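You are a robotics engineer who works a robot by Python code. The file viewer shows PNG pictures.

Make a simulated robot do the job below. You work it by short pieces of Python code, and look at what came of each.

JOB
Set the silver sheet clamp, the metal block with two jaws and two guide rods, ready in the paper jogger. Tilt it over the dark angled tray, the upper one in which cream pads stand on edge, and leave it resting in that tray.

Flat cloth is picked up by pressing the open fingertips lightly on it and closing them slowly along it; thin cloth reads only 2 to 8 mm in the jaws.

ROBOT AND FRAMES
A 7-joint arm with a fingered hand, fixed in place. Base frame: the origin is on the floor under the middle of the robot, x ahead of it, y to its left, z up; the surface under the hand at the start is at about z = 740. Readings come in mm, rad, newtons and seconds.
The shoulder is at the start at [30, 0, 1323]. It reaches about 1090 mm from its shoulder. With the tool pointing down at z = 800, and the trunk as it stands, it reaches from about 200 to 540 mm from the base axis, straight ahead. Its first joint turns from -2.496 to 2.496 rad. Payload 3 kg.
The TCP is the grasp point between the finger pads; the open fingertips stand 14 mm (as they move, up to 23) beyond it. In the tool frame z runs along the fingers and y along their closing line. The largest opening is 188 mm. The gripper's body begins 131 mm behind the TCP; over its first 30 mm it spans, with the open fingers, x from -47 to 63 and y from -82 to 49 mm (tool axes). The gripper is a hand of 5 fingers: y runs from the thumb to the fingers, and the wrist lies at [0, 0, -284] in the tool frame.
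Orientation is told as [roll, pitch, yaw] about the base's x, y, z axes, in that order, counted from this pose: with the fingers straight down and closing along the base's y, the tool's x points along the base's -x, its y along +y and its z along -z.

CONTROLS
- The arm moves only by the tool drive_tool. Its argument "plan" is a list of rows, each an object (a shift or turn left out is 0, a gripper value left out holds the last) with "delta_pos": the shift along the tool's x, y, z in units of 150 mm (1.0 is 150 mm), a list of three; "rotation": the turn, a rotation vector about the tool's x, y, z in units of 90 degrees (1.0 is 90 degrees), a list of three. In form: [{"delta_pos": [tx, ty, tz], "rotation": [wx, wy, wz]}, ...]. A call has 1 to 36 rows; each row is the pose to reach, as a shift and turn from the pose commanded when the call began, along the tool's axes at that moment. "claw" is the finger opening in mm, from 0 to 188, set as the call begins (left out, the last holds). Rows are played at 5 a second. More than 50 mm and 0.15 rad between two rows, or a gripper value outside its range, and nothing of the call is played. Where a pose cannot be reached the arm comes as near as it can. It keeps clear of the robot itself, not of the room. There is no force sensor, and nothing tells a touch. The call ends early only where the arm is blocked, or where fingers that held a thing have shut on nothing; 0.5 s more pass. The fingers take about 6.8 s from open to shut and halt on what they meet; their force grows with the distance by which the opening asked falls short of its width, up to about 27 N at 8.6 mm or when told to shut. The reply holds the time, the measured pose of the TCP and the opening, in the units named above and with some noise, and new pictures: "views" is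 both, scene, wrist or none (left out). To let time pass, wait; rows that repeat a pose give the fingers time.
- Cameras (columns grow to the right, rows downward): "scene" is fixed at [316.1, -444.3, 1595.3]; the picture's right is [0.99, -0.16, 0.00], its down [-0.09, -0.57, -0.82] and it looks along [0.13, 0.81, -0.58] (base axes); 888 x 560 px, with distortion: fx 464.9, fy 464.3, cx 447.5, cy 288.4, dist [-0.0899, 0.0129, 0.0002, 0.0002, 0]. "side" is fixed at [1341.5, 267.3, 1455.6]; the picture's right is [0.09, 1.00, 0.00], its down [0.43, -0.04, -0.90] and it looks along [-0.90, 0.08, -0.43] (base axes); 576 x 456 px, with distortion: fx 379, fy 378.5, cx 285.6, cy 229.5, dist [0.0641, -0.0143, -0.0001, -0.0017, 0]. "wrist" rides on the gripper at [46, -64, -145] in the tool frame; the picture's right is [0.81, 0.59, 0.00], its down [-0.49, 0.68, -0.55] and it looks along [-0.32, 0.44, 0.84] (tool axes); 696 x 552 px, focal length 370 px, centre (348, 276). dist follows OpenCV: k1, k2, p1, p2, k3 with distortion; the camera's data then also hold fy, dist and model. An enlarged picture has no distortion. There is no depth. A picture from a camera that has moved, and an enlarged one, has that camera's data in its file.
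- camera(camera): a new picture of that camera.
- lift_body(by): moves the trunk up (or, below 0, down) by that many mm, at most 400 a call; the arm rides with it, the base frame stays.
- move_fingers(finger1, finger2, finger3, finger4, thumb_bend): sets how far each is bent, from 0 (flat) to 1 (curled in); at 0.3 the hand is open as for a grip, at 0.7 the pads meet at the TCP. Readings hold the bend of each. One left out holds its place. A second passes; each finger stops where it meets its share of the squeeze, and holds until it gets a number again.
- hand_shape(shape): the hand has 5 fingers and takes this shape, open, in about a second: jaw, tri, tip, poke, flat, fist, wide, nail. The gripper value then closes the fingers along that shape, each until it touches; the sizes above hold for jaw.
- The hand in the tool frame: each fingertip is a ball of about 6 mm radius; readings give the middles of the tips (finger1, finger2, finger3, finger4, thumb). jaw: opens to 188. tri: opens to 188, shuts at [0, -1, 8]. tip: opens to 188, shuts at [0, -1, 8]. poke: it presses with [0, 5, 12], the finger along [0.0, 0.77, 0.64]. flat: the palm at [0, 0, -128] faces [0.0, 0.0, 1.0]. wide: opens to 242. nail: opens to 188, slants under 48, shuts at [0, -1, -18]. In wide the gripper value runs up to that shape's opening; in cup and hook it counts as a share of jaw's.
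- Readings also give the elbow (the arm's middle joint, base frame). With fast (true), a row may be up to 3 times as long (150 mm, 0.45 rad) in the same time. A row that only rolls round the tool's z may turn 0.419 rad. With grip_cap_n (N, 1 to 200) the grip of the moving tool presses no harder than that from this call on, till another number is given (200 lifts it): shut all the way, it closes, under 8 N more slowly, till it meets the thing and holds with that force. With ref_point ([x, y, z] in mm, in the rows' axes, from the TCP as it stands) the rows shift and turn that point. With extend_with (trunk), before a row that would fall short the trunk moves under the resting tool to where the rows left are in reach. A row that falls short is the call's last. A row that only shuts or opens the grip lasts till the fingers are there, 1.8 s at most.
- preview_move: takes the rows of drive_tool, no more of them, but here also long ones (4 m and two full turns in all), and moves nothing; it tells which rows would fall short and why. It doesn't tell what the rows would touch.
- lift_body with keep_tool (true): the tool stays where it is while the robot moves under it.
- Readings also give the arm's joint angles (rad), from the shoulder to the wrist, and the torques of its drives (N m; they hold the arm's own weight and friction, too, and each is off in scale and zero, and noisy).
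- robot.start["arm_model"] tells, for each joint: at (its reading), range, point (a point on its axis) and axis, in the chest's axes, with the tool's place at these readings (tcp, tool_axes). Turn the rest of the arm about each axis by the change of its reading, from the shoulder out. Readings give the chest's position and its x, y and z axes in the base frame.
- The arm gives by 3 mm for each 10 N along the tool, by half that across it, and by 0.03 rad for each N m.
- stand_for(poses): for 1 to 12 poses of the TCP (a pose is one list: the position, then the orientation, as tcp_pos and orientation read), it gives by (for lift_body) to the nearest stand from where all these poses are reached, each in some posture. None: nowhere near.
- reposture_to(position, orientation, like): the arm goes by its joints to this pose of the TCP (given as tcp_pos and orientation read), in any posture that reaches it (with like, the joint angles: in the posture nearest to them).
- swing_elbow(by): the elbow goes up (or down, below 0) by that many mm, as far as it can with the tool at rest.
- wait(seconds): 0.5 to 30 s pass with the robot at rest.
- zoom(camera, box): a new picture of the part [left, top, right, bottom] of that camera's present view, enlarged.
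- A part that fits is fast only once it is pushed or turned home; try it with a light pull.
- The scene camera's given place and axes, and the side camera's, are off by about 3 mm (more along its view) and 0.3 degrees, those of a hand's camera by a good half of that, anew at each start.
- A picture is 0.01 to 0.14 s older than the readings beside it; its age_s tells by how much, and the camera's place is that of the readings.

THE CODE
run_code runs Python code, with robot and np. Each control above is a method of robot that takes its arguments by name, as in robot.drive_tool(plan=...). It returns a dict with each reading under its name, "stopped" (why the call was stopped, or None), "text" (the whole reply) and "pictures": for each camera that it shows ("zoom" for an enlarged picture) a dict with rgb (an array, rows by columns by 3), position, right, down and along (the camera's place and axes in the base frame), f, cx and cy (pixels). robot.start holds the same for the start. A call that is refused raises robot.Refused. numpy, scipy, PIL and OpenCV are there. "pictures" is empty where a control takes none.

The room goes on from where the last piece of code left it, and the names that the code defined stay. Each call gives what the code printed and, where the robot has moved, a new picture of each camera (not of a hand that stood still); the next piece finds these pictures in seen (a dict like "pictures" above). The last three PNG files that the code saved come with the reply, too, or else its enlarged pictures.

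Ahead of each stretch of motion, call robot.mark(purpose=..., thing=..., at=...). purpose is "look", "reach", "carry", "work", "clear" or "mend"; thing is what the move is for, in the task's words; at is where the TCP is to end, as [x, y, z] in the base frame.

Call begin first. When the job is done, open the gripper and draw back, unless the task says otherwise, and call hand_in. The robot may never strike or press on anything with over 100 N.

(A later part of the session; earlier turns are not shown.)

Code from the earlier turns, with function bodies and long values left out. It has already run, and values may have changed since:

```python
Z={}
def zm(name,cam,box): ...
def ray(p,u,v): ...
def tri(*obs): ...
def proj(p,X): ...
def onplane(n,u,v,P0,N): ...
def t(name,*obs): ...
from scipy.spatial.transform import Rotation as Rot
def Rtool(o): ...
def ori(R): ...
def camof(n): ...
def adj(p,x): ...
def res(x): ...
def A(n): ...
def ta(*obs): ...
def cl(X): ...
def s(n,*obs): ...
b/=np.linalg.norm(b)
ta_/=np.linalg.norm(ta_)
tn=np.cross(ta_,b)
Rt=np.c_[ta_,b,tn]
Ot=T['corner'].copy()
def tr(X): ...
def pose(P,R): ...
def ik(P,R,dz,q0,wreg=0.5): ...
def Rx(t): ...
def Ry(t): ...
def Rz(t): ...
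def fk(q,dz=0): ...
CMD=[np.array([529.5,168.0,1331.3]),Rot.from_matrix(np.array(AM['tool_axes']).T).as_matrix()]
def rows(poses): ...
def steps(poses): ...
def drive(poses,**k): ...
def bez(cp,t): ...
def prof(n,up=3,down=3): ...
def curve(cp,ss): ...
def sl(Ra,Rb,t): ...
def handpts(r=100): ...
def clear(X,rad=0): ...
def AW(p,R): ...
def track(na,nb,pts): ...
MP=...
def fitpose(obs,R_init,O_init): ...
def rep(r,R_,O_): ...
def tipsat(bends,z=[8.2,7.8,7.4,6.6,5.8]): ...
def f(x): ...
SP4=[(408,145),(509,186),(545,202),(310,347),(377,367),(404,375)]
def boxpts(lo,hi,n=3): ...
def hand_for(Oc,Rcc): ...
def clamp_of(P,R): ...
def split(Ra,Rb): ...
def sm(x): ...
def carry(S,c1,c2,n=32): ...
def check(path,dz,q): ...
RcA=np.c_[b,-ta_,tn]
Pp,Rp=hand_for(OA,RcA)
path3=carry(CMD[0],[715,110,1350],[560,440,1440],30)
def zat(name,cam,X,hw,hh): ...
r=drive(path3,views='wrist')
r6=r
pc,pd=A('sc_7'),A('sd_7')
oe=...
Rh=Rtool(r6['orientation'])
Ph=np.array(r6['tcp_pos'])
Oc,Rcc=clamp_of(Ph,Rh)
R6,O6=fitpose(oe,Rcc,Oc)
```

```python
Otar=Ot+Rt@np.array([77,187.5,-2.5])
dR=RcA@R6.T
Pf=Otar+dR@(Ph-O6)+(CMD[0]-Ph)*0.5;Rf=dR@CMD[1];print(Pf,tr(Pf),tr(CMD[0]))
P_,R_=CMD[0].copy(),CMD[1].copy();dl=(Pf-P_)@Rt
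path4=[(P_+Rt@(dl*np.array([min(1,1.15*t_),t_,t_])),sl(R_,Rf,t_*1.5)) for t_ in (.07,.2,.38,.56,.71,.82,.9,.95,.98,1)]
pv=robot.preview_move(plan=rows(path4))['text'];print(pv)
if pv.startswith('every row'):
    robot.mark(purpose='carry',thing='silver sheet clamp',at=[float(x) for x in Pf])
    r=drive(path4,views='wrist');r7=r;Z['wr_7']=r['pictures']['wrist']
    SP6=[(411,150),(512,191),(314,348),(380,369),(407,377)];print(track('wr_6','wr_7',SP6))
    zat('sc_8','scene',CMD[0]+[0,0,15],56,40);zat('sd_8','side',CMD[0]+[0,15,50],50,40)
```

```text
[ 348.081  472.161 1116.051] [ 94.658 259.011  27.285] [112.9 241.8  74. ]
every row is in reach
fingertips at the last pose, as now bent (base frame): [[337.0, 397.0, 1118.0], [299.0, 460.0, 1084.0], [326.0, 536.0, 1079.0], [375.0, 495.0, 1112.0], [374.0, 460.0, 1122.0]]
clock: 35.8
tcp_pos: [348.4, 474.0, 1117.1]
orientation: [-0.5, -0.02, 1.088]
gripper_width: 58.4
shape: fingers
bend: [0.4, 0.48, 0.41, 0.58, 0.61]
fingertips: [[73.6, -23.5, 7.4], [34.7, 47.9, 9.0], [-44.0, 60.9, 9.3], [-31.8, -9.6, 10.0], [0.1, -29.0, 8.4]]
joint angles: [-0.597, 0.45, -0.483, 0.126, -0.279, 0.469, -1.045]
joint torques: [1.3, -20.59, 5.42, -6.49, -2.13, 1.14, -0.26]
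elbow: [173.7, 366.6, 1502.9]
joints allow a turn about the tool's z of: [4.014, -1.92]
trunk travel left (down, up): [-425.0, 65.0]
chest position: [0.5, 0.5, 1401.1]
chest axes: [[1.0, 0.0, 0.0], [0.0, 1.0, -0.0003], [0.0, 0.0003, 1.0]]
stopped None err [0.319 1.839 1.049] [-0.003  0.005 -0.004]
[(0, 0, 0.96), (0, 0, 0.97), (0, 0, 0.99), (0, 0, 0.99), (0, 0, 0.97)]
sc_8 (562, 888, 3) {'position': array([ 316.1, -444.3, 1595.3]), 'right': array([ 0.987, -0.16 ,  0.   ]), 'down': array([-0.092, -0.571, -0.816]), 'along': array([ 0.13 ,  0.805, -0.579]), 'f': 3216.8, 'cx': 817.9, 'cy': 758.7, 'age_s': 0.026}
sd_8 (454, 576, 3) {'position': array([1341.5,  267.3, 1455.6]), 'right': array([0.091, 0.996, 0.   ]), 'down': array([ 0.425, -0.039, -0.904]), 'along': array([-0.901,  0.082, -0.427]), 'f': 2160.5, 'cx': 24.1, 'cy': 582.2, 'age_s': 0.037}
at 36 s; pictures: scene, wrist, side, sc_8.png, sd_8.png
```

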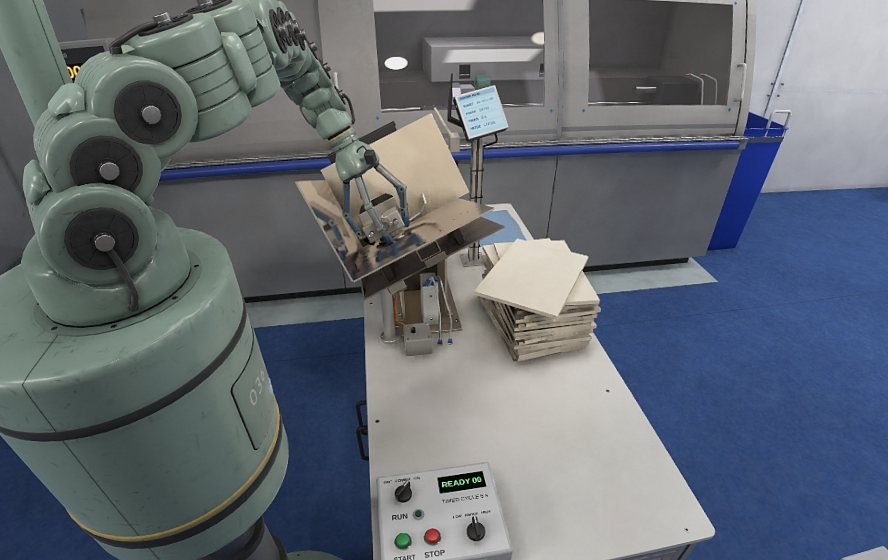

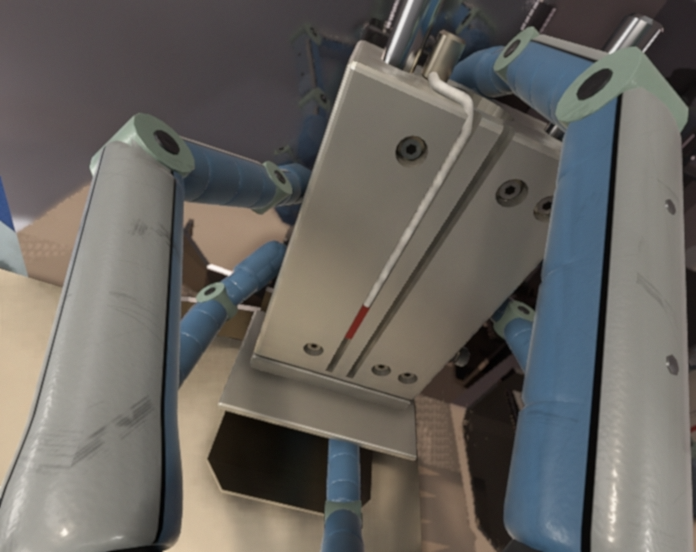

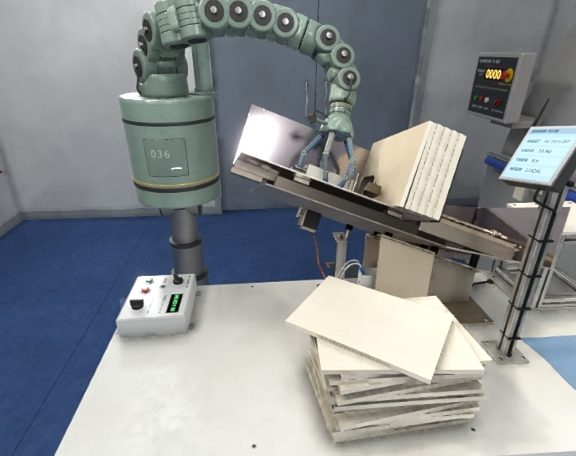

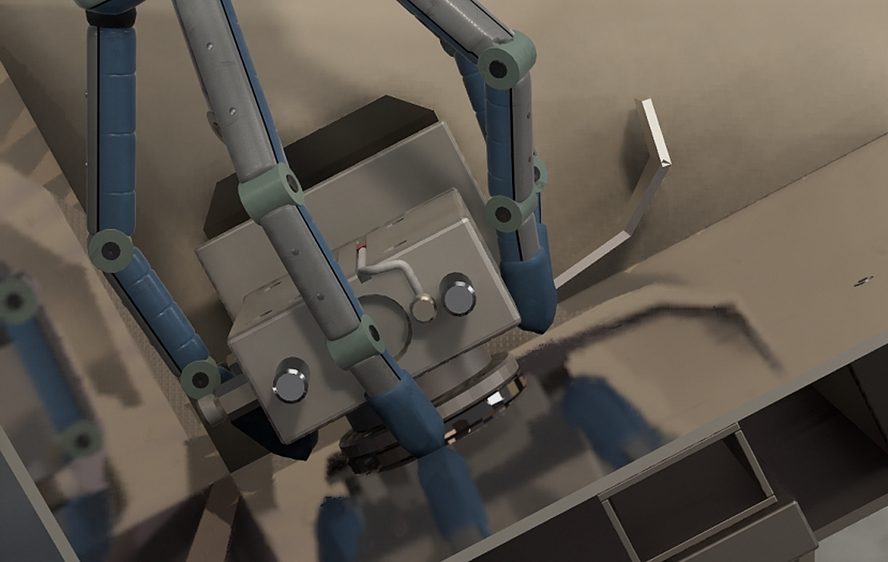

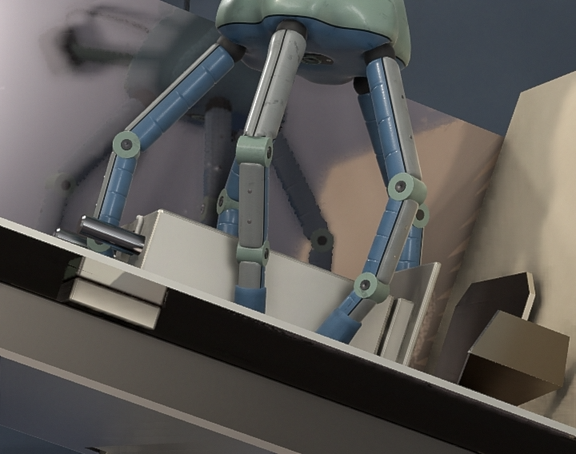

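```python
pc,pd=A('sc_8'),A('sd_8')
oe=[(pc,'rodr',460,297,1),(pc,'rodl',289,386,1),(pc,'conn',423,309,1),(pc,'j1r',444,122,1),(pc,'j1l',197,250,1),(pc,'j2tr',387,96,1),(pc,'j2tl',218,183,1),(pc,'brt',465,219,1),(pc,'blt',228,342,1),(pc,'brb',520,322,1),(pc,'blb',284,444,1),
(pd,'rodr',85,224,1),(pd,'brt',163,210,1),(pd,'j1r',439,262,1),(pd,'j2tr',529,272,1),(pd,'j2r',534,293,1)]
R7,O7=fitpose(oe,RcA,Otar);rep(r7,R7,O7)
print('in tray',tr(O7),'rot vs target',np.degrees(Rot.from_matrix(RcA.T@R7).as_rotvec()))
print('jaw',tr(O7+R7@[191,45,80]),tr(O7+R7@[191,-45,12]))
print('pad edge at wall',[tr(onplane(A('sd_tray3'),u,v,Ot,ta_)).round(1) for u,v in [(151,142),(127,214),(103,286)]],[tr(onplane(pd,u,v,Ot,ta_)).round(1) for u,v in [(520,92),(502,137),(460,258),(424,365)]])
print('k2',tr(onplane(pc,201,379,O7+R7[:,0]*70,R7[:,0])),'k1',tr(onplane(pc,110,251,O7+R7[:,0]*63,R7[:,0])))
Rh=Rtool(r7['orientation']);Ph=np.array(r7['tcp_pos'])
rel=[.335,.435,.37,.51,.52];print((Ph+tipsat(rel)@Rh.T-O7)@R7)
zm('sd_pad','side',[340,110,480,240])
```

```text
rms 1.3398186679494632
rpy [-23.905  21.617  88.751] O [ 341.753  394.199 1112.857] tcp in clamp [ 72.743 -18.015  28.537]
[[  0.183   2.372  10.005]
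 [ 71.593  40.666  16.927]
 [143.687   8.405  28.087]
 [ 95.12  -43.854  22.623]
 [ 57.955 -42.527  18.944]]
in tray [ 77.532 187.626   0.098] rot vs target [-0.13  -0.009 -0.078]
jaw [ 32.612 378.675  80.025] [122.766 378.562  12.23 ]
pad edge at wall [array([ -0. , 382.9, 184.9]), array([ -0. , 382.1, 117.6]), array([ -0. , 381.3,  50.5])] [array([ -0. , 384.6, 210.4]), array([ -0. , 382.6, 183.9]), array([ -0. , 380.9, 113.8]), array([ -0. , 380. ,  52.2])]
k2 [ 18.795 257.699  45.264] k1 [ 14.194 250.698  93.071]
[[-13.842   5.826   7.079]
 [ 70.965  49.714  17.688]
 [151.386  11.307  30.977]
 [104.637 -57.487  27.948]
 [ 47.305 -58.307  20.701]]
sd_pad (454, 576, 3) {'position': array([1341.5,  267.3, 1455.6]), 'right': array([0.091, 0.996, 0.   ]), 'down': array([ 0.425, -0.039, -0.904]), 'along': array([-0.901,  0.082, -0.427]), 'f': 1332.1, 'cx': -144.3, 'cy': 417.5, 'age_s': 0.037}
at 36 s; pictures: sd_pad.png
```

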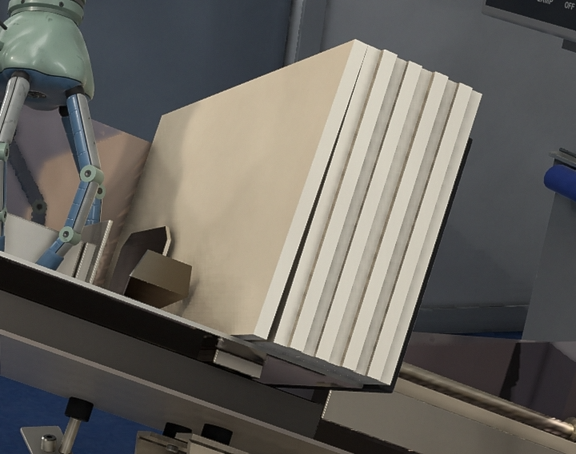

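```python
Pend=Pf+Rt@[75,-45,215];print(Pend)
robot.mark(purpose='clear',thing='silver sheet clamp',at=[float(x) for x in Pend])
r=robot.move_fingers(finger1=.35,finger2=.43,finger3=.36,finger4=.51,thumb_bend=.52);print(r['text']);r8=r
print((np.array(r['tcp_pos'])+np.array(r['fingertips'])@Rtool(r['orientation']).T-O7)@R7)
zat('sc_9','scene',CMD[0]+[0,0,15],56,40);zat('sd_9','side',CMD[0]+[0,15,50],50,40)
```

```text
[ 331.012  514.468 1343.634]
clock: 37.1
tcp_pos: [345.0, 474.3, 1118.1]
orientation: [-0.501, -0.021, 1.087]
gripper_width: 70.7
shape: fingers
bend: [0.36, 0.39, 0.37, 0.51, 0.51]
fingertips: [[83.2, -26.5, 8.7], [46.4, 64.4, 8.3], [-49.5, 68.1, 8.5], [-47.6, -16.2, 10.7], [-0.4, -48.3, 7.2]]
joint angles: [-0.6, 0.452, -0.482, 0.122, -0.281, 0.473, -1.045]
joint torques: [3.11, -15.79, 7.8, 1.56, -2.23, 5.83, -0.27]
elbow: [174.4, 369.5, 1501.9]
trunk travel left (down, up): [-425.0, 65.0]
chest position: [-0.8, 0.6, 1402.2]
chest axes: [[1.0, 0.0, 0.0003], [0.0, 1.0, -0.0005], [-0.0003, 0.0005, 1.0]]
[[ -9.326   7.88    9.559]
 [ 70.834  63.587  18.96 ]
 [151.941  14.026  32.221]
 [104.422 -55.401  26.163]
 [ 47.412 -56.149  21.702]]
sc_9 (562, 888, 3) {'position': array([ 316.1, -444.3, 1595.3]), 'right': array([ 0.987, -0.16 ,  0.   ]), 'down': array([-0.092, -0.571, -0.816]), 'along': array([ 0.13 ,  0.805, -0.579]), 'f': 3216.8, 'cx': 817.9, 'cy': 758.7, 'age_s': 0.023}
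sd_9 (454, 576, 3) {'position': array([1341.5,  267.3, 1455.6]), 'right': array([0.091, 0.996, 0.   ]), 'down': array([ 0.425, -0.039, -0.904]), 'along': array([-0.901,  0.082, -0.427]), 'f': 2160.5, 'cx': 24.1, 'cy': 582.2, 'age_s': 0.033}
at 37 s; pictures: scene, wrist, side, sc_9.png, sd_9.png
```

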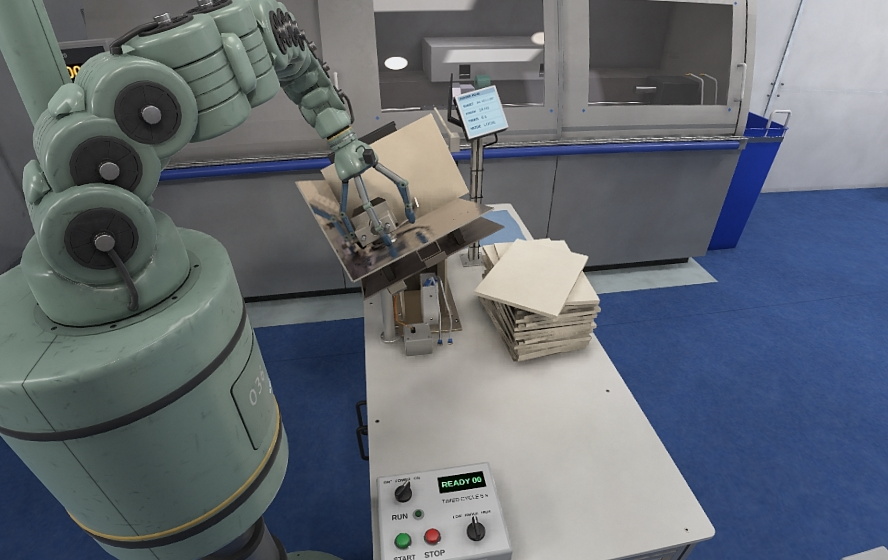

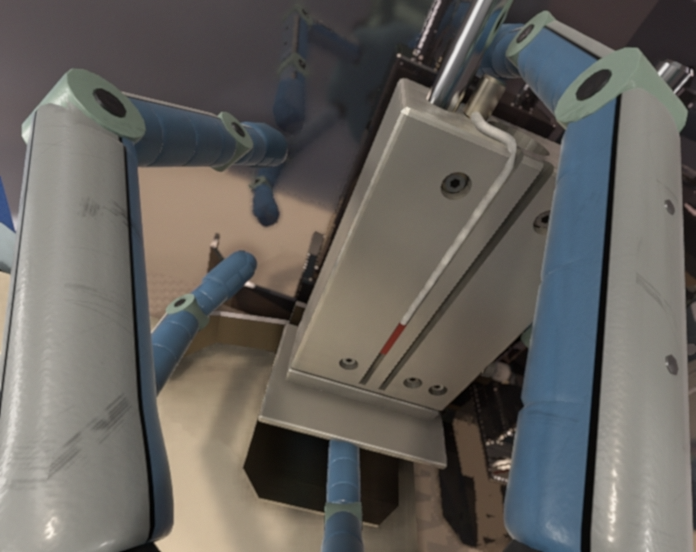

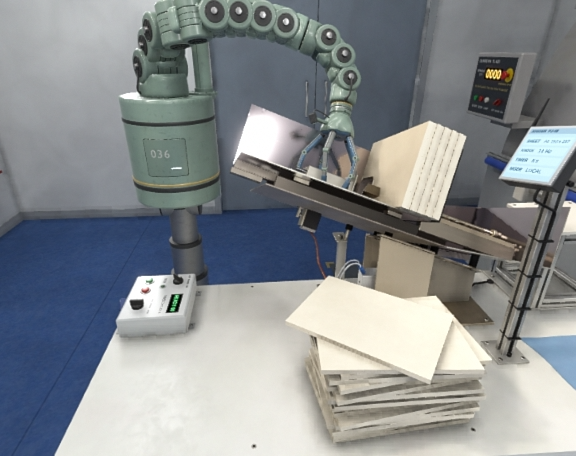

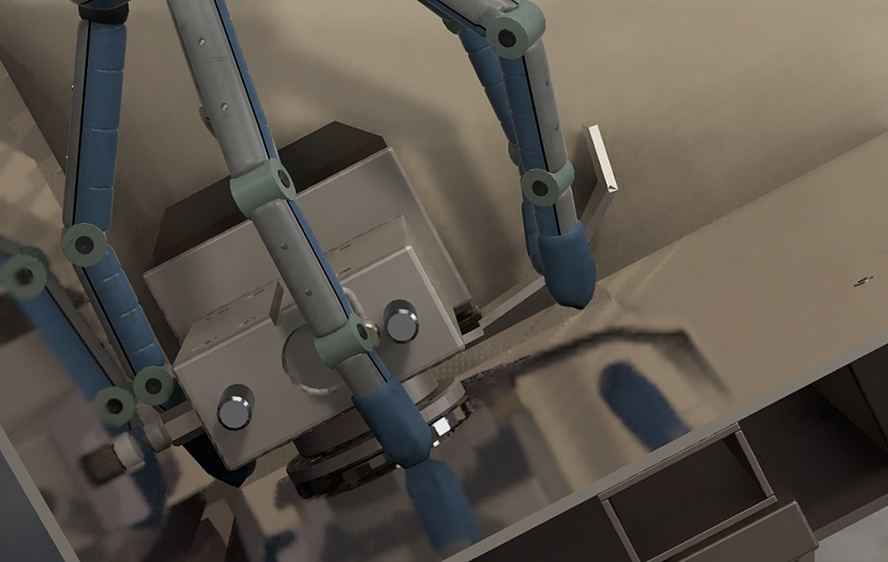

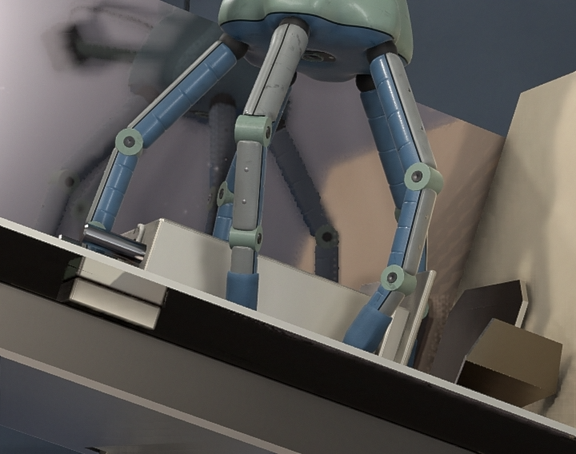

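```python
pc,pd=A('sc_9'),A('sd_9')
oe=[(pc,'rodr',402,325,1),(pc,'rodl',234,413,1),(pc,'j1r',391,147,1),(pc,'j1l',145,274,1),(pc,'j2tr',336,121,1),(pc,'j2tl',167,208,1),(pc,'brt',409,246,1),(pc,'blt',173,368,1),(pc,'brb',464,348,1),(pc,'blb',229,470,1),
(pd,'rodr',87,231,1),(pd,'brt',163,219,1),(pd,'j1r',435,271,1),(pd,'j2tr',523,281,1),(pd,'j2r',528,301,1)]
R8,O8=fitpose(oe,R7,O7);rep(r8,R8,O8)
print('in tray',tr(O8),'rot vs target',np.degrees(Rot.from_matrix(RcA.T@R8).as_rotvec()))
print('k2',tr(onplane(pc,153,386,O8+R8[:,0]*63,R8[:,0])),'k2 mirror',tr(onplane(pc,114,406,O8+R8[:,0]*63,R8[:,0])),'k1',tr(onplane(pc,84,245,O8+R8[:,0]*56,R8[:,0])),'k1 mirror',tr(onplane(pc,24,276,O8+R8[:,0]*56,R8[:,0])))
print('tips in tray',tr(np.array(r8['tcp_pos'])+np.array(r8['fingertips'])@Rtool(r8['orientation']).T),tr(r8['tcp_pos']),tr(CMD[0]))
print('f1 knuckle2',(onplane(pc,345,342,O8-R8[:,0]*10,R8[:,0])-O8)@R8)
zat('sc_10','scene',O8+R8@[30,25,35],34,24)
zm('wr_10','wrist',[400,0,660,200])
```

```text
rms 0.9217710659289146
rpy [-23.629  21.797  89.236] O [ 324.826  397.338 1103.864] tcp in clamp [ 66.418 -34.332  30.706]
[[-15.3   -10.483   9.407]
 [ 65.331  44.558  18.69 ]
 [146.02   -5.665  32.011]
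 [ 97.913 -74.697  26.084]
 [ 40.898 -74.97   21.642]]
in tray [ 59.031 193.538   0.231] rot vs target [-0.033 -0.026  0.407]
k2 [  4.746 256.132  50.294] k2 mirror [ -8.963 256.035  50.36 ] k1 [  8.285 249.136  98.293] k1 mirror [-12.431 248.989  98.313]
tips in tray [[ 69.618 178.309   9.638]
 [ 14.    258.543  18.925]
 [ 63.641 339.581  32.311]
 [133.017 291.967  26.403]
 [133.697 234.958  21.935]] [ 92.873 260.184  30.987] [ 94.658 259.011  27.285]
f1 knuckle2 [-10.     -9.411  41.27 ]
sc_10 (562, 888, 3) {'position': array([ 316.1, -444.3, 1595.3]), 'right': array([ 0.987, -0.16 ,  0.   ]), 'down': array([-0.092, -0.571, -0.816]), 'along': array([ 0.13 ,  0.805, -0.579]), 'f': 5371.5, 'cx': 1368.2, 'cy': 867.9, 'age_s': 0.023}
wr_10 (552, 696, 3) {'position': array([ 310.1,  436.4, 1274.5]), 'right': array([-0.829, -0.471, -0.3  ]), 'down': array([-0.532,  0.831,  0.164]), 'along': array([ 0.172,  0.296, -0.94 ]), 'f': 989.7, 'cx': -139.2, 'cy': 738.8, 'age_s': 0.044}
at 37 s; pictures: sc_10.png, wr_10.png
```

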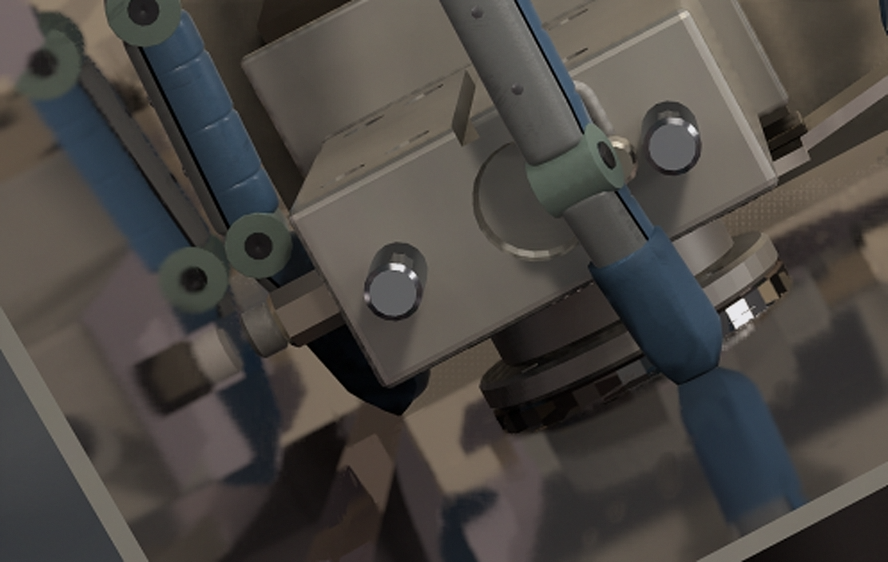

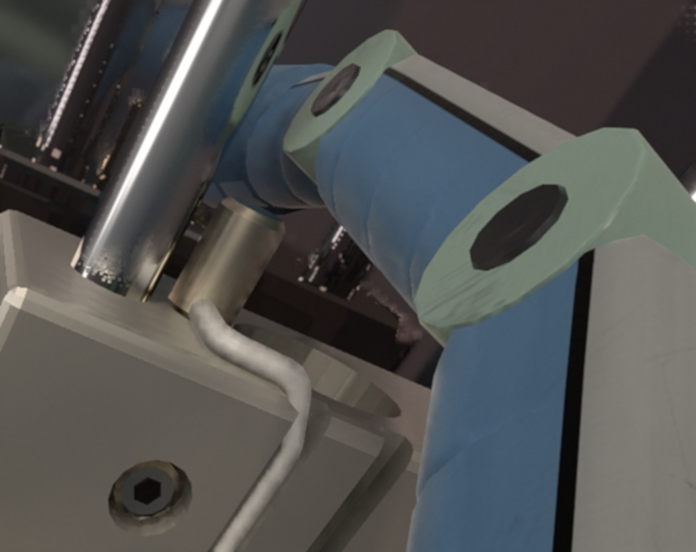

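```python
r=robot.move_fingers(finger1=.29,finger2=.365);print(r['text']);r9=r
print('tips in tray',tr(np.array(r['tcp_pos'])+np.array(r['fingertips'])@Rtool(r['orientation']).T),tr(r['tcp_pos']))
zat('sc_11','scene',O8+R8@[30,25,35],34,24)
```

```text
clock: 38.5
tcp_pos: [351.4, 474.3, 1120.3]
orientation: [-0.502, -0.027, 1.082]
gripper_width: 87.1
shape: fingers
bend: [0.26, 0.36, 0.36, 0.51, 0.45]
fingertips: [[101.1, -33.6, 5.8], [51.4, 69.4, 5.6], [-50.7, 70.6, 7.4], [-47.6, -16.2, 10.7], [-0.1, -47.6, 6.3]]
joint angles: [-0.599, 0.45, -0.48, 0.122, -0.288, 0.473, -1.044]
joint torques: [-0.64, -7.77, -0.42, 1.73, 0.34, 4.27, -0.42]
elbow: [176.4, 365.9, 1503.5]
trunk travel left (down, up): [-425.0, 65.0]
chest position: [1.5, -0.2, 1401.8]
chest axes: [[1.0, 0.0, -0.0004], [0.0, 1.0, -0.0003], [0.0004, 0.0003, 1.0]]
tips in tray [[ 71.555 158.82    8.796]
 [ 13.655 256.771  20.307]
 [ 69.473 341.322  33.134]
 [139.959 290.986  25.867]
 [139.432 233.999  22.157]] [ 99.573 259.494  30.326]
sc_11 (562, 888, 3) {'position': array([ 316.1, -444.3, 1595.3]), 'right': array([ 0.987, -0.16 ,  0.   ]), 'down': array([-0.092, -0.571, -0.816]), 'along': array([ 0.13 ,  0.805, -0.579]), 'f': 5371.5, 'cx': 1368.2, 'cy': 867.9, 'age_s': 0.035}
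at 38 s; pictures: scene, wrist, side, sc_11.png
```

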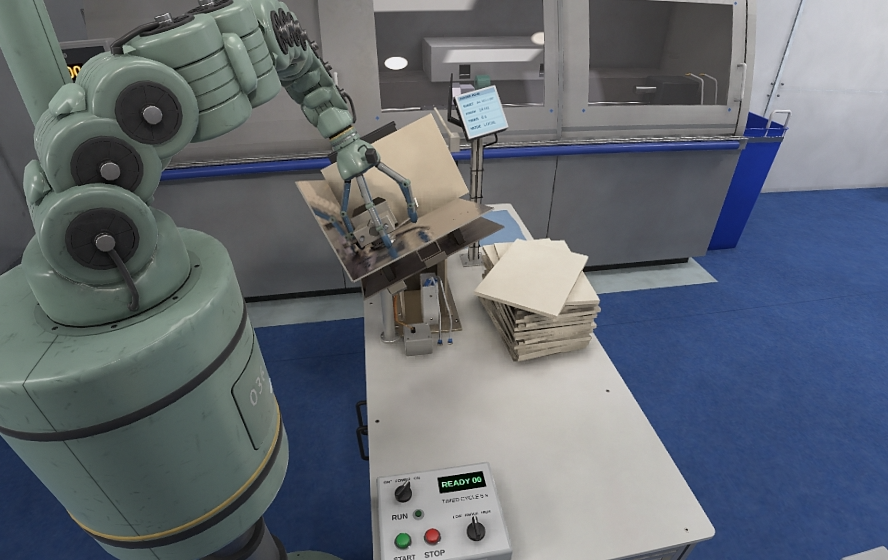

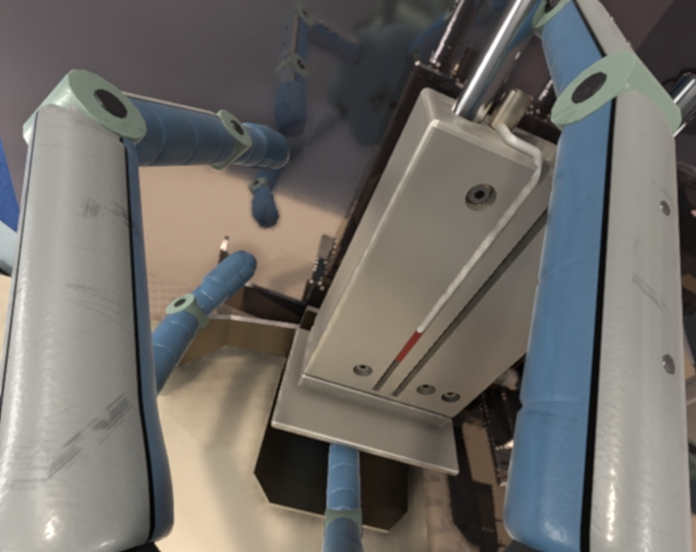

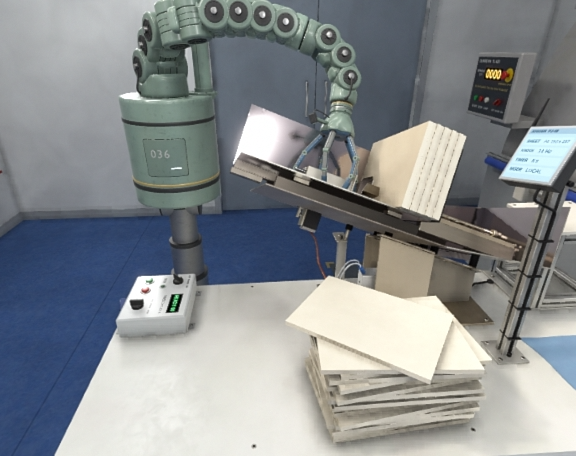

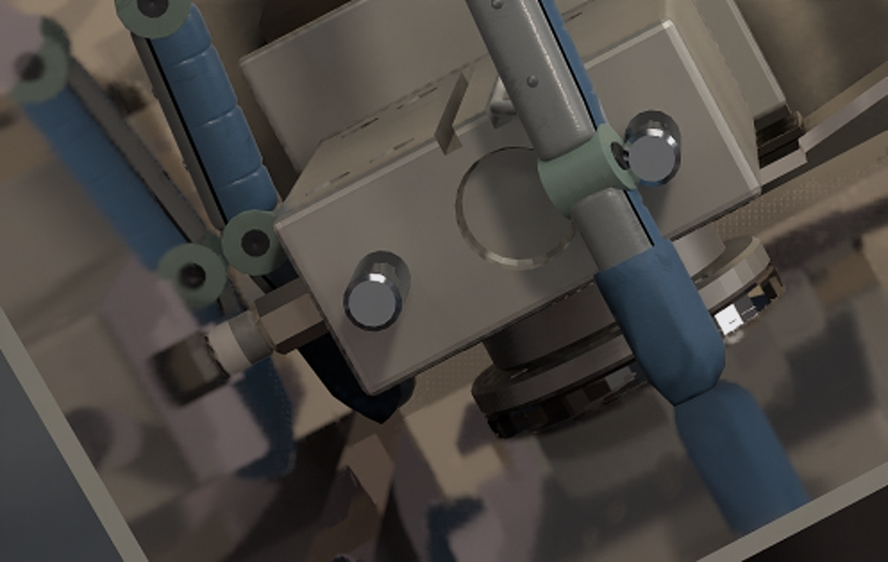

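```python
Rh=Rtool(r9['orientation']);Ph=np.array(r9['tcp_pos']);K=Ot+Rt@[4.5,255,51]
spec=[(2.5,.8,-2,0,2),(5.5,1.6,-1.5,0,5),(8,2,-1,0,9),(9,2,-.5,0,17),(9,2,0,0,29),(9,2,0,0,43),(9,2,1,0,58),(9,2,7,0,77),(9,2,17,-2,100),(9,2,30,-8,126),(9,2,43,-17,152),(9,2,54,-26,176),(9,2,61,-32,193),(9,2,64,-35,201)]
path5=[]
for ph,pt,da,db,dn in spec:
    D=Rot.from_rotvec(np.radians(ph)*b-np.radians(pt)*ta_).as_matrix()
    P,R=K+D@(Ph-K)+Rt@[da,db,dn],D@Rh;path5.append((P,R))
    print(tr(P+np.array(r9['fingertips'])@R.T).round().astype(int).tolist())
pv=robot.preview_move(plan=rows(path5))['text'];print(pv,steps(path5).max(0))
if pv.startswith('every row'):
    robot.mark(purpose='clear',thing='silver sheet clamp',at=[float(x) for x in path5[-1][0]])
    r=drive(path5);r10=r
    zat('sc_12','scene',Pf+[0,0,15],56,40);zm('sd_pad','side',[300,100,480,240]);zm('sc_tray_end','scene',[280,100,530,320])
```

```text
[[68, 158, 9], [10, 256, 22], [67, 341, 31], [137, 291, 21], [136, 234, 19]]
[[66, 158, 10], [9, 256, 25], [66, 341, 30], [135, 290, 17], [135, 233, 15]]
[[64, 157, 12], [8, 256, 28], [65, 340, 30], [134, 290, 15], [133, 233, 13]]
[[64, 157, 19], [8, 256, 36], [65, 340, 37], [134, 290, 21], [133, 233, 19]]
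[[64, 157, 31], [9, 256, 48], [66, 340, 49], [134, 290, 33], [133, 233, 31]]
[[64, 157, 45], [9, 256, 62], [66, 340, 63], [134, 290, 47], [133, 233, 45]]
[[65, 157, 60], [10, 256, 77], [67, 340, 78], [135, 290, 62], [134, 233, 60]]
[[71, 157, 79], [16, 256, 96], [73, 340, 97], [141, 290, 81], [140, 233, 79]]
[[81, 155, 102], [26, 254, 119], [83, 338, 120], [151, 288, 104], [150, 231, 102]]
[[94, 149, 128], [39, 248, 145], [96, 332, 146], [164, 282, 130], [163, 225, 128]]
[[107, 140, 154], [52, 239, 171], [109, 323, 172], [177, 273, 156], [176, 216, 154]]
[[118, 131, 178], [63, 230, 195], [120, 314, 196], [188, 264, 180], [187, 207, 178]]
[[125, 125, 195], [70, 224, 212], [127, 308, 213], [195, 258, 197], [194, 201, 195]]
[[128, 122, 203], [73, 221, 220], [130, 305, 221], [198, 255, 205], [197, 198, 203]]
would fall short: row 13, 14 (row 13: joint 6 at its end (1 is at the shoulder); short by 10.0 mm and 0.0 rad; the last pose is in reach with the trunk moved by 50.0 mm; with extend_with the robot looks for a place from which the rows are in reach)
fingertips at the last pose, as now bent (base frame): [[307.0, 412.0, 1328.0], [251.0, 502.0, 1285.0], [304.0, 589.0, 1277.0], [373.0, 545.0, 1307.0], [372.0, 490.0, 1325.0]] [30.43   0.054]
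at 38 s; pictures: scene, wrist, side
```

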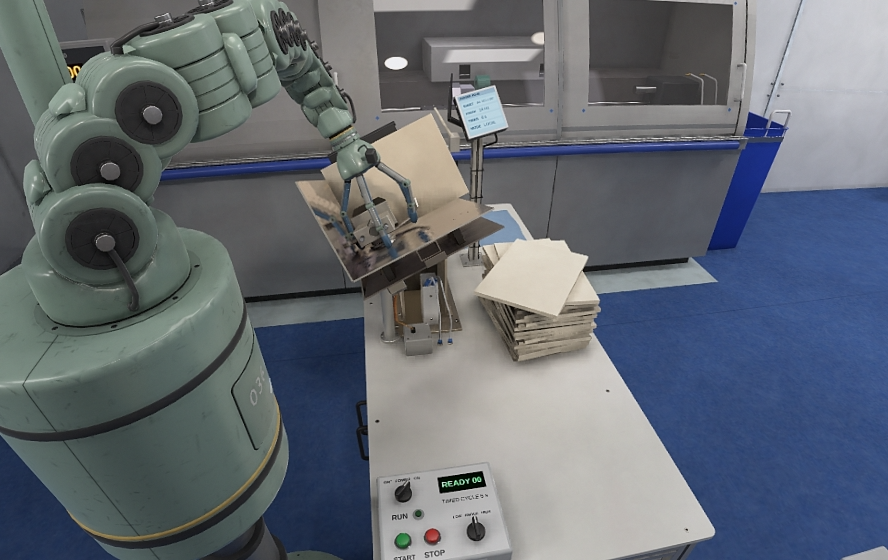

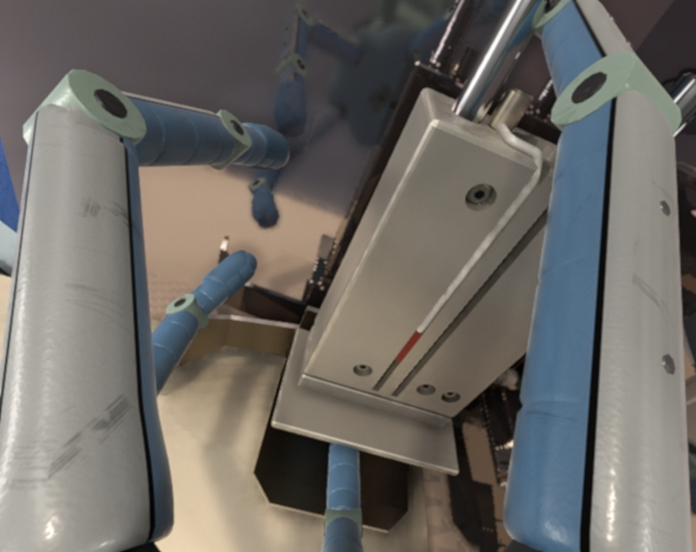

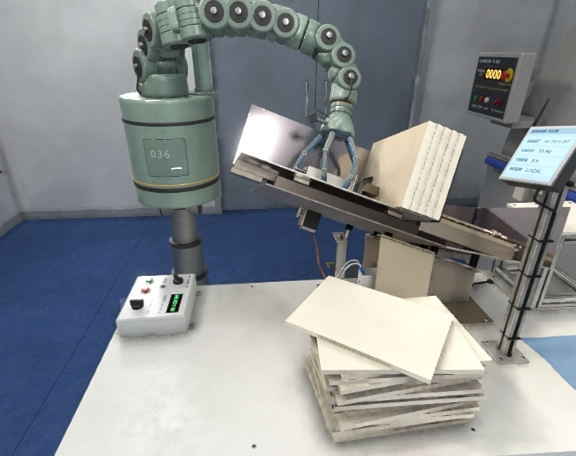

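```python
spec=spec[:8]+[(9,1,17,-3,100),(9.5,-1,30,-11,126),(10,-4,43,-23,153),(11,-7,55,-36,178),(11.5,-9,63,-45,196),(12,-10,66,-49,205)]
path5=[]
for ph,pt,da,db,dn in spec:
    D=Rot.from_rotvec(np.radians(ph)*b-np.radians(pt)*ta_).as_matrix()
    path5.append((K+D@(Ph-K)+Rt@[da,db,dn],D@Rh))
pv=robot.preview_move(plan=rows(path5))['text'];print(pv,steps(path5).max(0))
if pv.startswith('every row'):
    robot.mark(purpose='clear',thing='silver sheet clamp',at=[float(x) for x in path5[-1][0]])
    r=drive(path5);r10=r
    zat('sc_12','scene',Pf+[0,0,15],56,40);zm('sd_pad','side',[340,110,480,240]);zm('sc_tray_end','scene',[280,100,530,320])
```

```text
every row is in reach
fingertips at the last pose, as now bent (base frame): [[312.0, 403.0, 1312.0], [250.0, 497.0, 1292.0], [299.0, 586.0, 1297.0], [371.0, 540.0, 1314.0], [373.0, 484.0, 1321.0]] [31.211  0.055]
clock: 41.8
tcp_pos: [332.0, 508.2, 1317.4]
orientation: [-0.231, -0.072, 1.058]
gripper_width: 84.2
shape: fingers
bend: [0.28, 0.36, 0.36, 0.51, 0.46]
fingertips: [[98.3, -31.4, 6.2], [50.5, 68.9, 8.0], [-50.8, 70.5, 6.7], [-47.7, -15.9, 8.3], [0.4, -45.3, 7.6]]
joint angles: [-0.86, 0.316, -0.211, 0.133, 0.003, 0.529, -1.405]
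joint torques: [0.41, -11.88, 2.82, -3.74, -0.25, -0.05, -0.26]
elbow: [177.6, 341.6, 1666.3]
joints allow a turn about the tool's z of: [4.363, -1.571]
trunk travel left (down, up): [-425.0, 65.0]
chest position: [0.2, -0.2, 1401.6]
chest axes: [[1.0, 0.0, 0.0001], [0.0, 1.0, 0.0003], [-0.0001, -0.0003, 1.0]]
stopped None err [ 0.534  2.17  -0.388] [ 0.005 -0.001  0.001]
sc_12 (562, 888, 3) {'position': array([ 316.1, -444.3, 1595.3]), 'right': array([ 0.987, -0.16 ,  0.   ]), 'down': array([-0.092, -0.571, -0.816]), 'along': array([ 0.13 ,  0.805, -0.579]), 'f': 3216.8, 'cx': 817.9, 'cy': 758.7, 'age_s': 0.043}
sd_pad (454, 576, 3) {'position': array([1341.5,  267.3, 1455.6]), 'right': array([0.091, 0.996, 0.   ]), 'down': array([ 0.425, -0.039, -0.904]), 'along': array([-0.901,  0.082, -0.427]), 'f': 1332.1, 'cx': -144.3, 'cy': 417.5, 'age_s': 0.02}
sc_tray_end (562, 888, 3) {'position': array([ 316.1, -444.3, 1595.3]), 'right': array([ 0.987, -0.16 ,  0.   ]), 'down': array([-0.092, -0.571, -0.816]), 'along': array([ 0.13 ,  0.805, -0.579]), 'f': 1156.9, 'cx': 553.6, 'cy': 482.4, 'age_s': 0.043}
at 42 s; pictures: scene, wrist, side, sc_12.png, sd_pad.png, sc_tray_end.png
```

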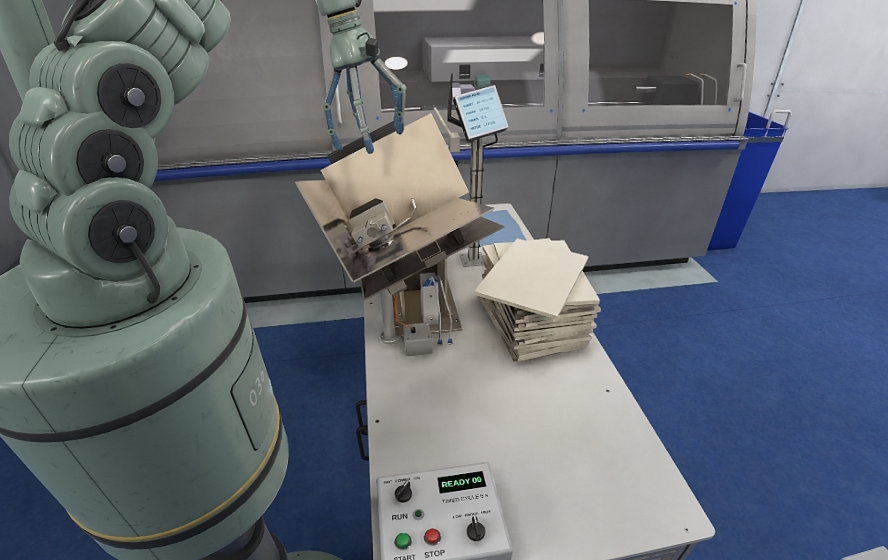

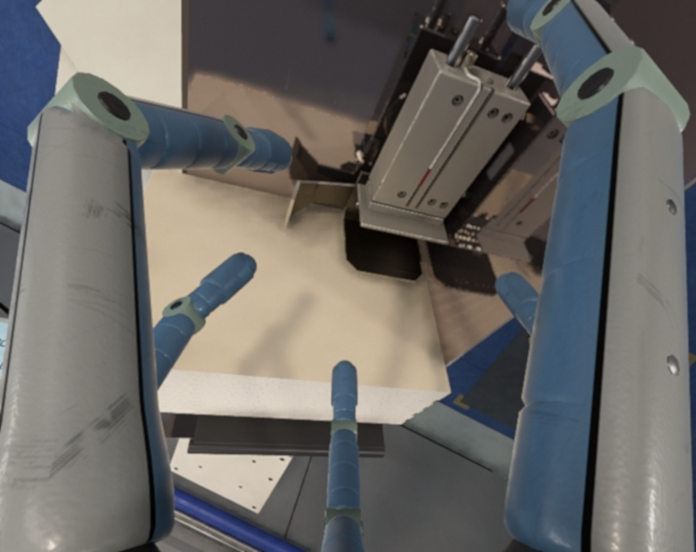

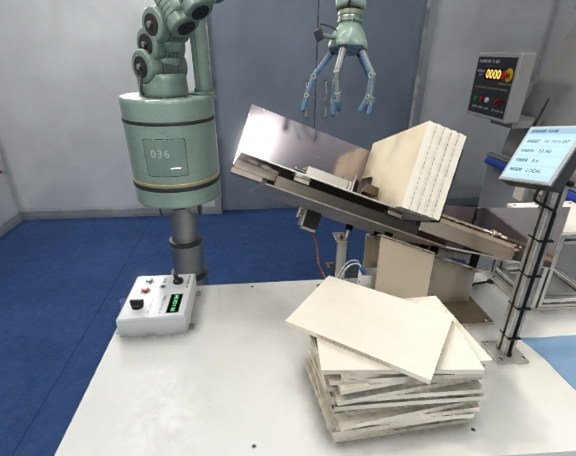

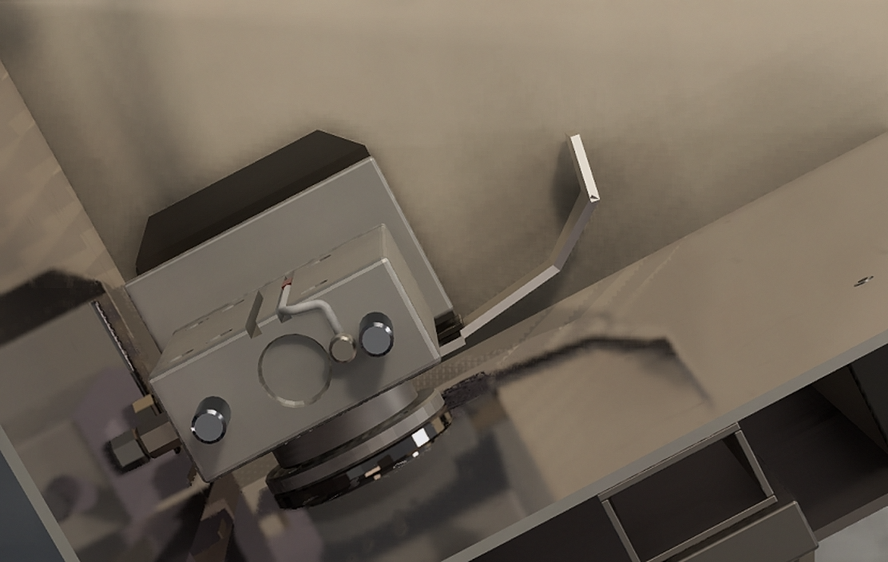

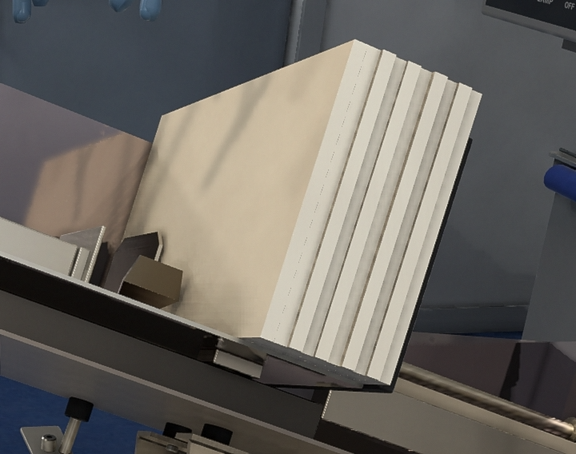

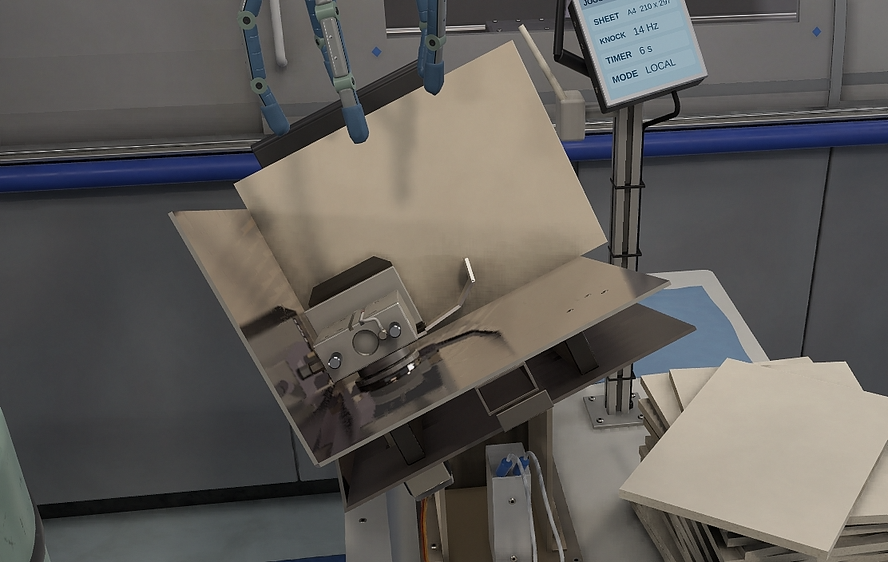

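```python
robot.mark(purpose='clear',thing='silver sheet clamp',at=[float(x) for x in CMD[0]])
r=robot.hand_shape(shape='jaw');print(r['text'])
zat('sc_13','scene',Pf+[0,0,15],56,40)
print('shift px',track('sc_12','sc_13',[(377,338),(208,425),(343,348),(595,197),(372,158)]))
zm('sc_table_end','scene',[350,220,730,560])
print('table things',track('sc_table','sc_table_end',[(218,432),(333,492),(461,152),(331,116),(506,60),(398,220)]))
```

```text
clock: 42.7
tcp_pos: [332.2, 508.6, 1317.2]
orientation: [-0.228, -0.07, 1.058]
gripper_width: 177.4
shape: jaw
bend: [0.3, 0.3, 0.3, 0.33, 0.33]
fingertips: [[96.1, -31.2, 7.7], [59.0, 81.0, 6.7], [-59.4, 80.7, 7.1], [-89.9, -29.1, 7.8], [-0.2, -95.3, 7.0]]
joint angles: [-0.86, 0.316, -0.211, 0.133, 0.003, 0.529, -1.405]
joint torques: [0.4, -13.01, 2.93, -4.16, -0.25, 0.0, -0.21]
elbow: [177.6, 341.6, 1666.3]
trunk travel left (down, up): [-425.0, 65.0]
chest position: [0.3, 0.3, 1401.6]
chest axes: [[1.0, 0.0, 0.0], [0.0, 1.0, 0.0], [0.0, 0.0, 1.0]]
sc_13 (562, 888, 3) {'position': array([ 316.1, -444.3, 1595.3]), 'right': array([ 0.987, -0.16 ,  0.   ]), 'down': array([-0.092, -0.571, -0.816]), 'along': array([ 0.13 ,  0.805, -0.579]), 'f': 3216.8, 'cx': 817.9, 'cy': 758.7, 'age_s': 0.023}
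shift px [(0, 0, 1.0), (0, 0, 1.0), (0, 0, 1.0), (0, 0, 1.0), (0, 0, 1.0)]
sc_table_end (562, 888, 3) {'position': array([ 316.1, -444.3, 1595.3]), 'right': array([ 0.987, -0.16 ,  0.   ]), 'down': array([-0.092, -0.571, -0.816]), 'along': array([ 0.13 ,  0.805, -0.579]), 'f': 723.0, 'cx': 287.8, 'cy': 110.3, 'age_s': 0.023}
table things [(0, 0, 0.98), (0, 0, 0.99), (0, 0, 1.0), (0, 0, 0.99), (0, 0, 1.0), (0, 0, 1.0)]
at 43 s; pictures: scene, wrist, side, sc_13.png, sc_table_end.png
```

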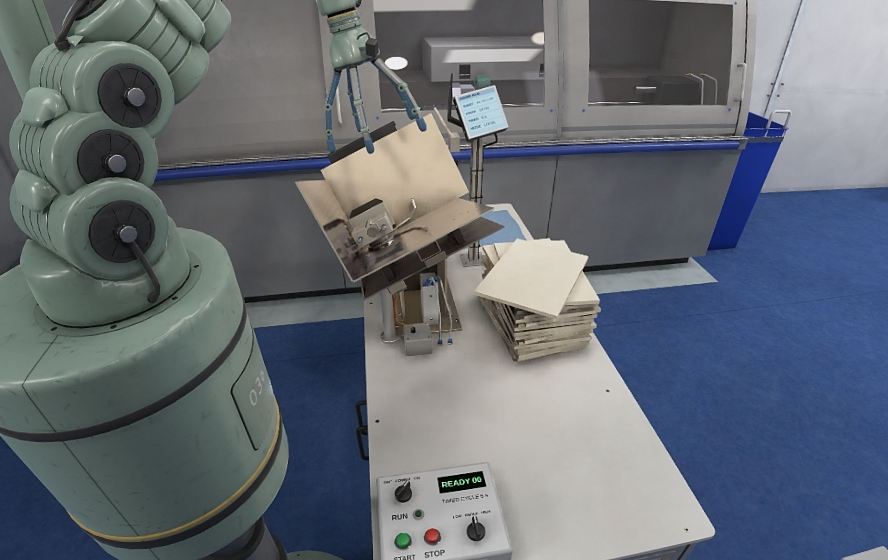

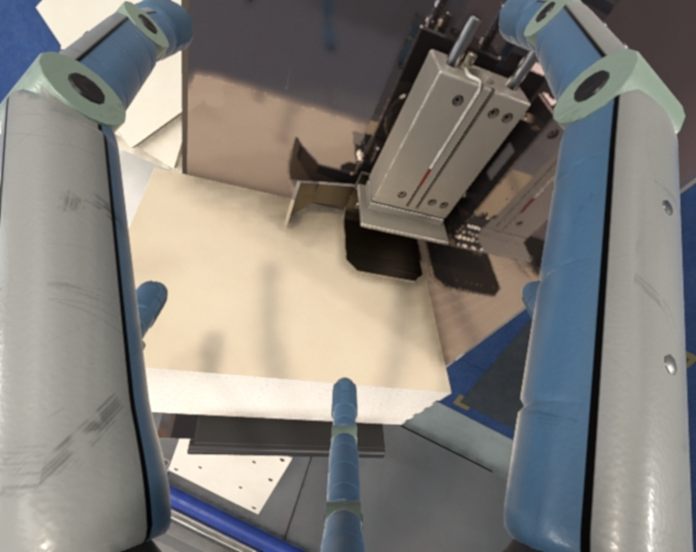

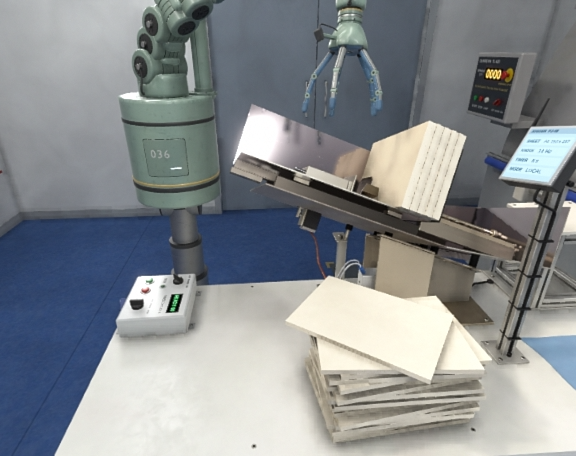

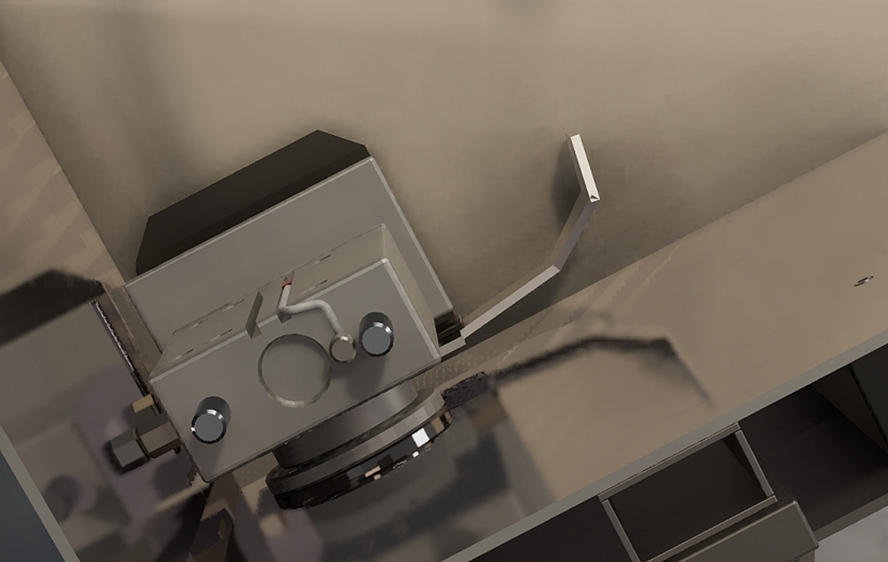

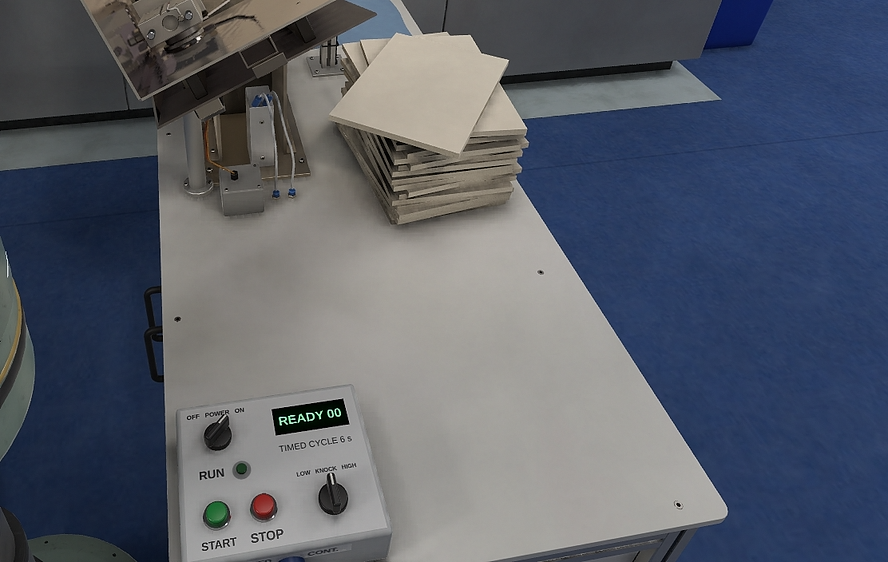

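Request:
hand_in()

```text
Handed in.
```

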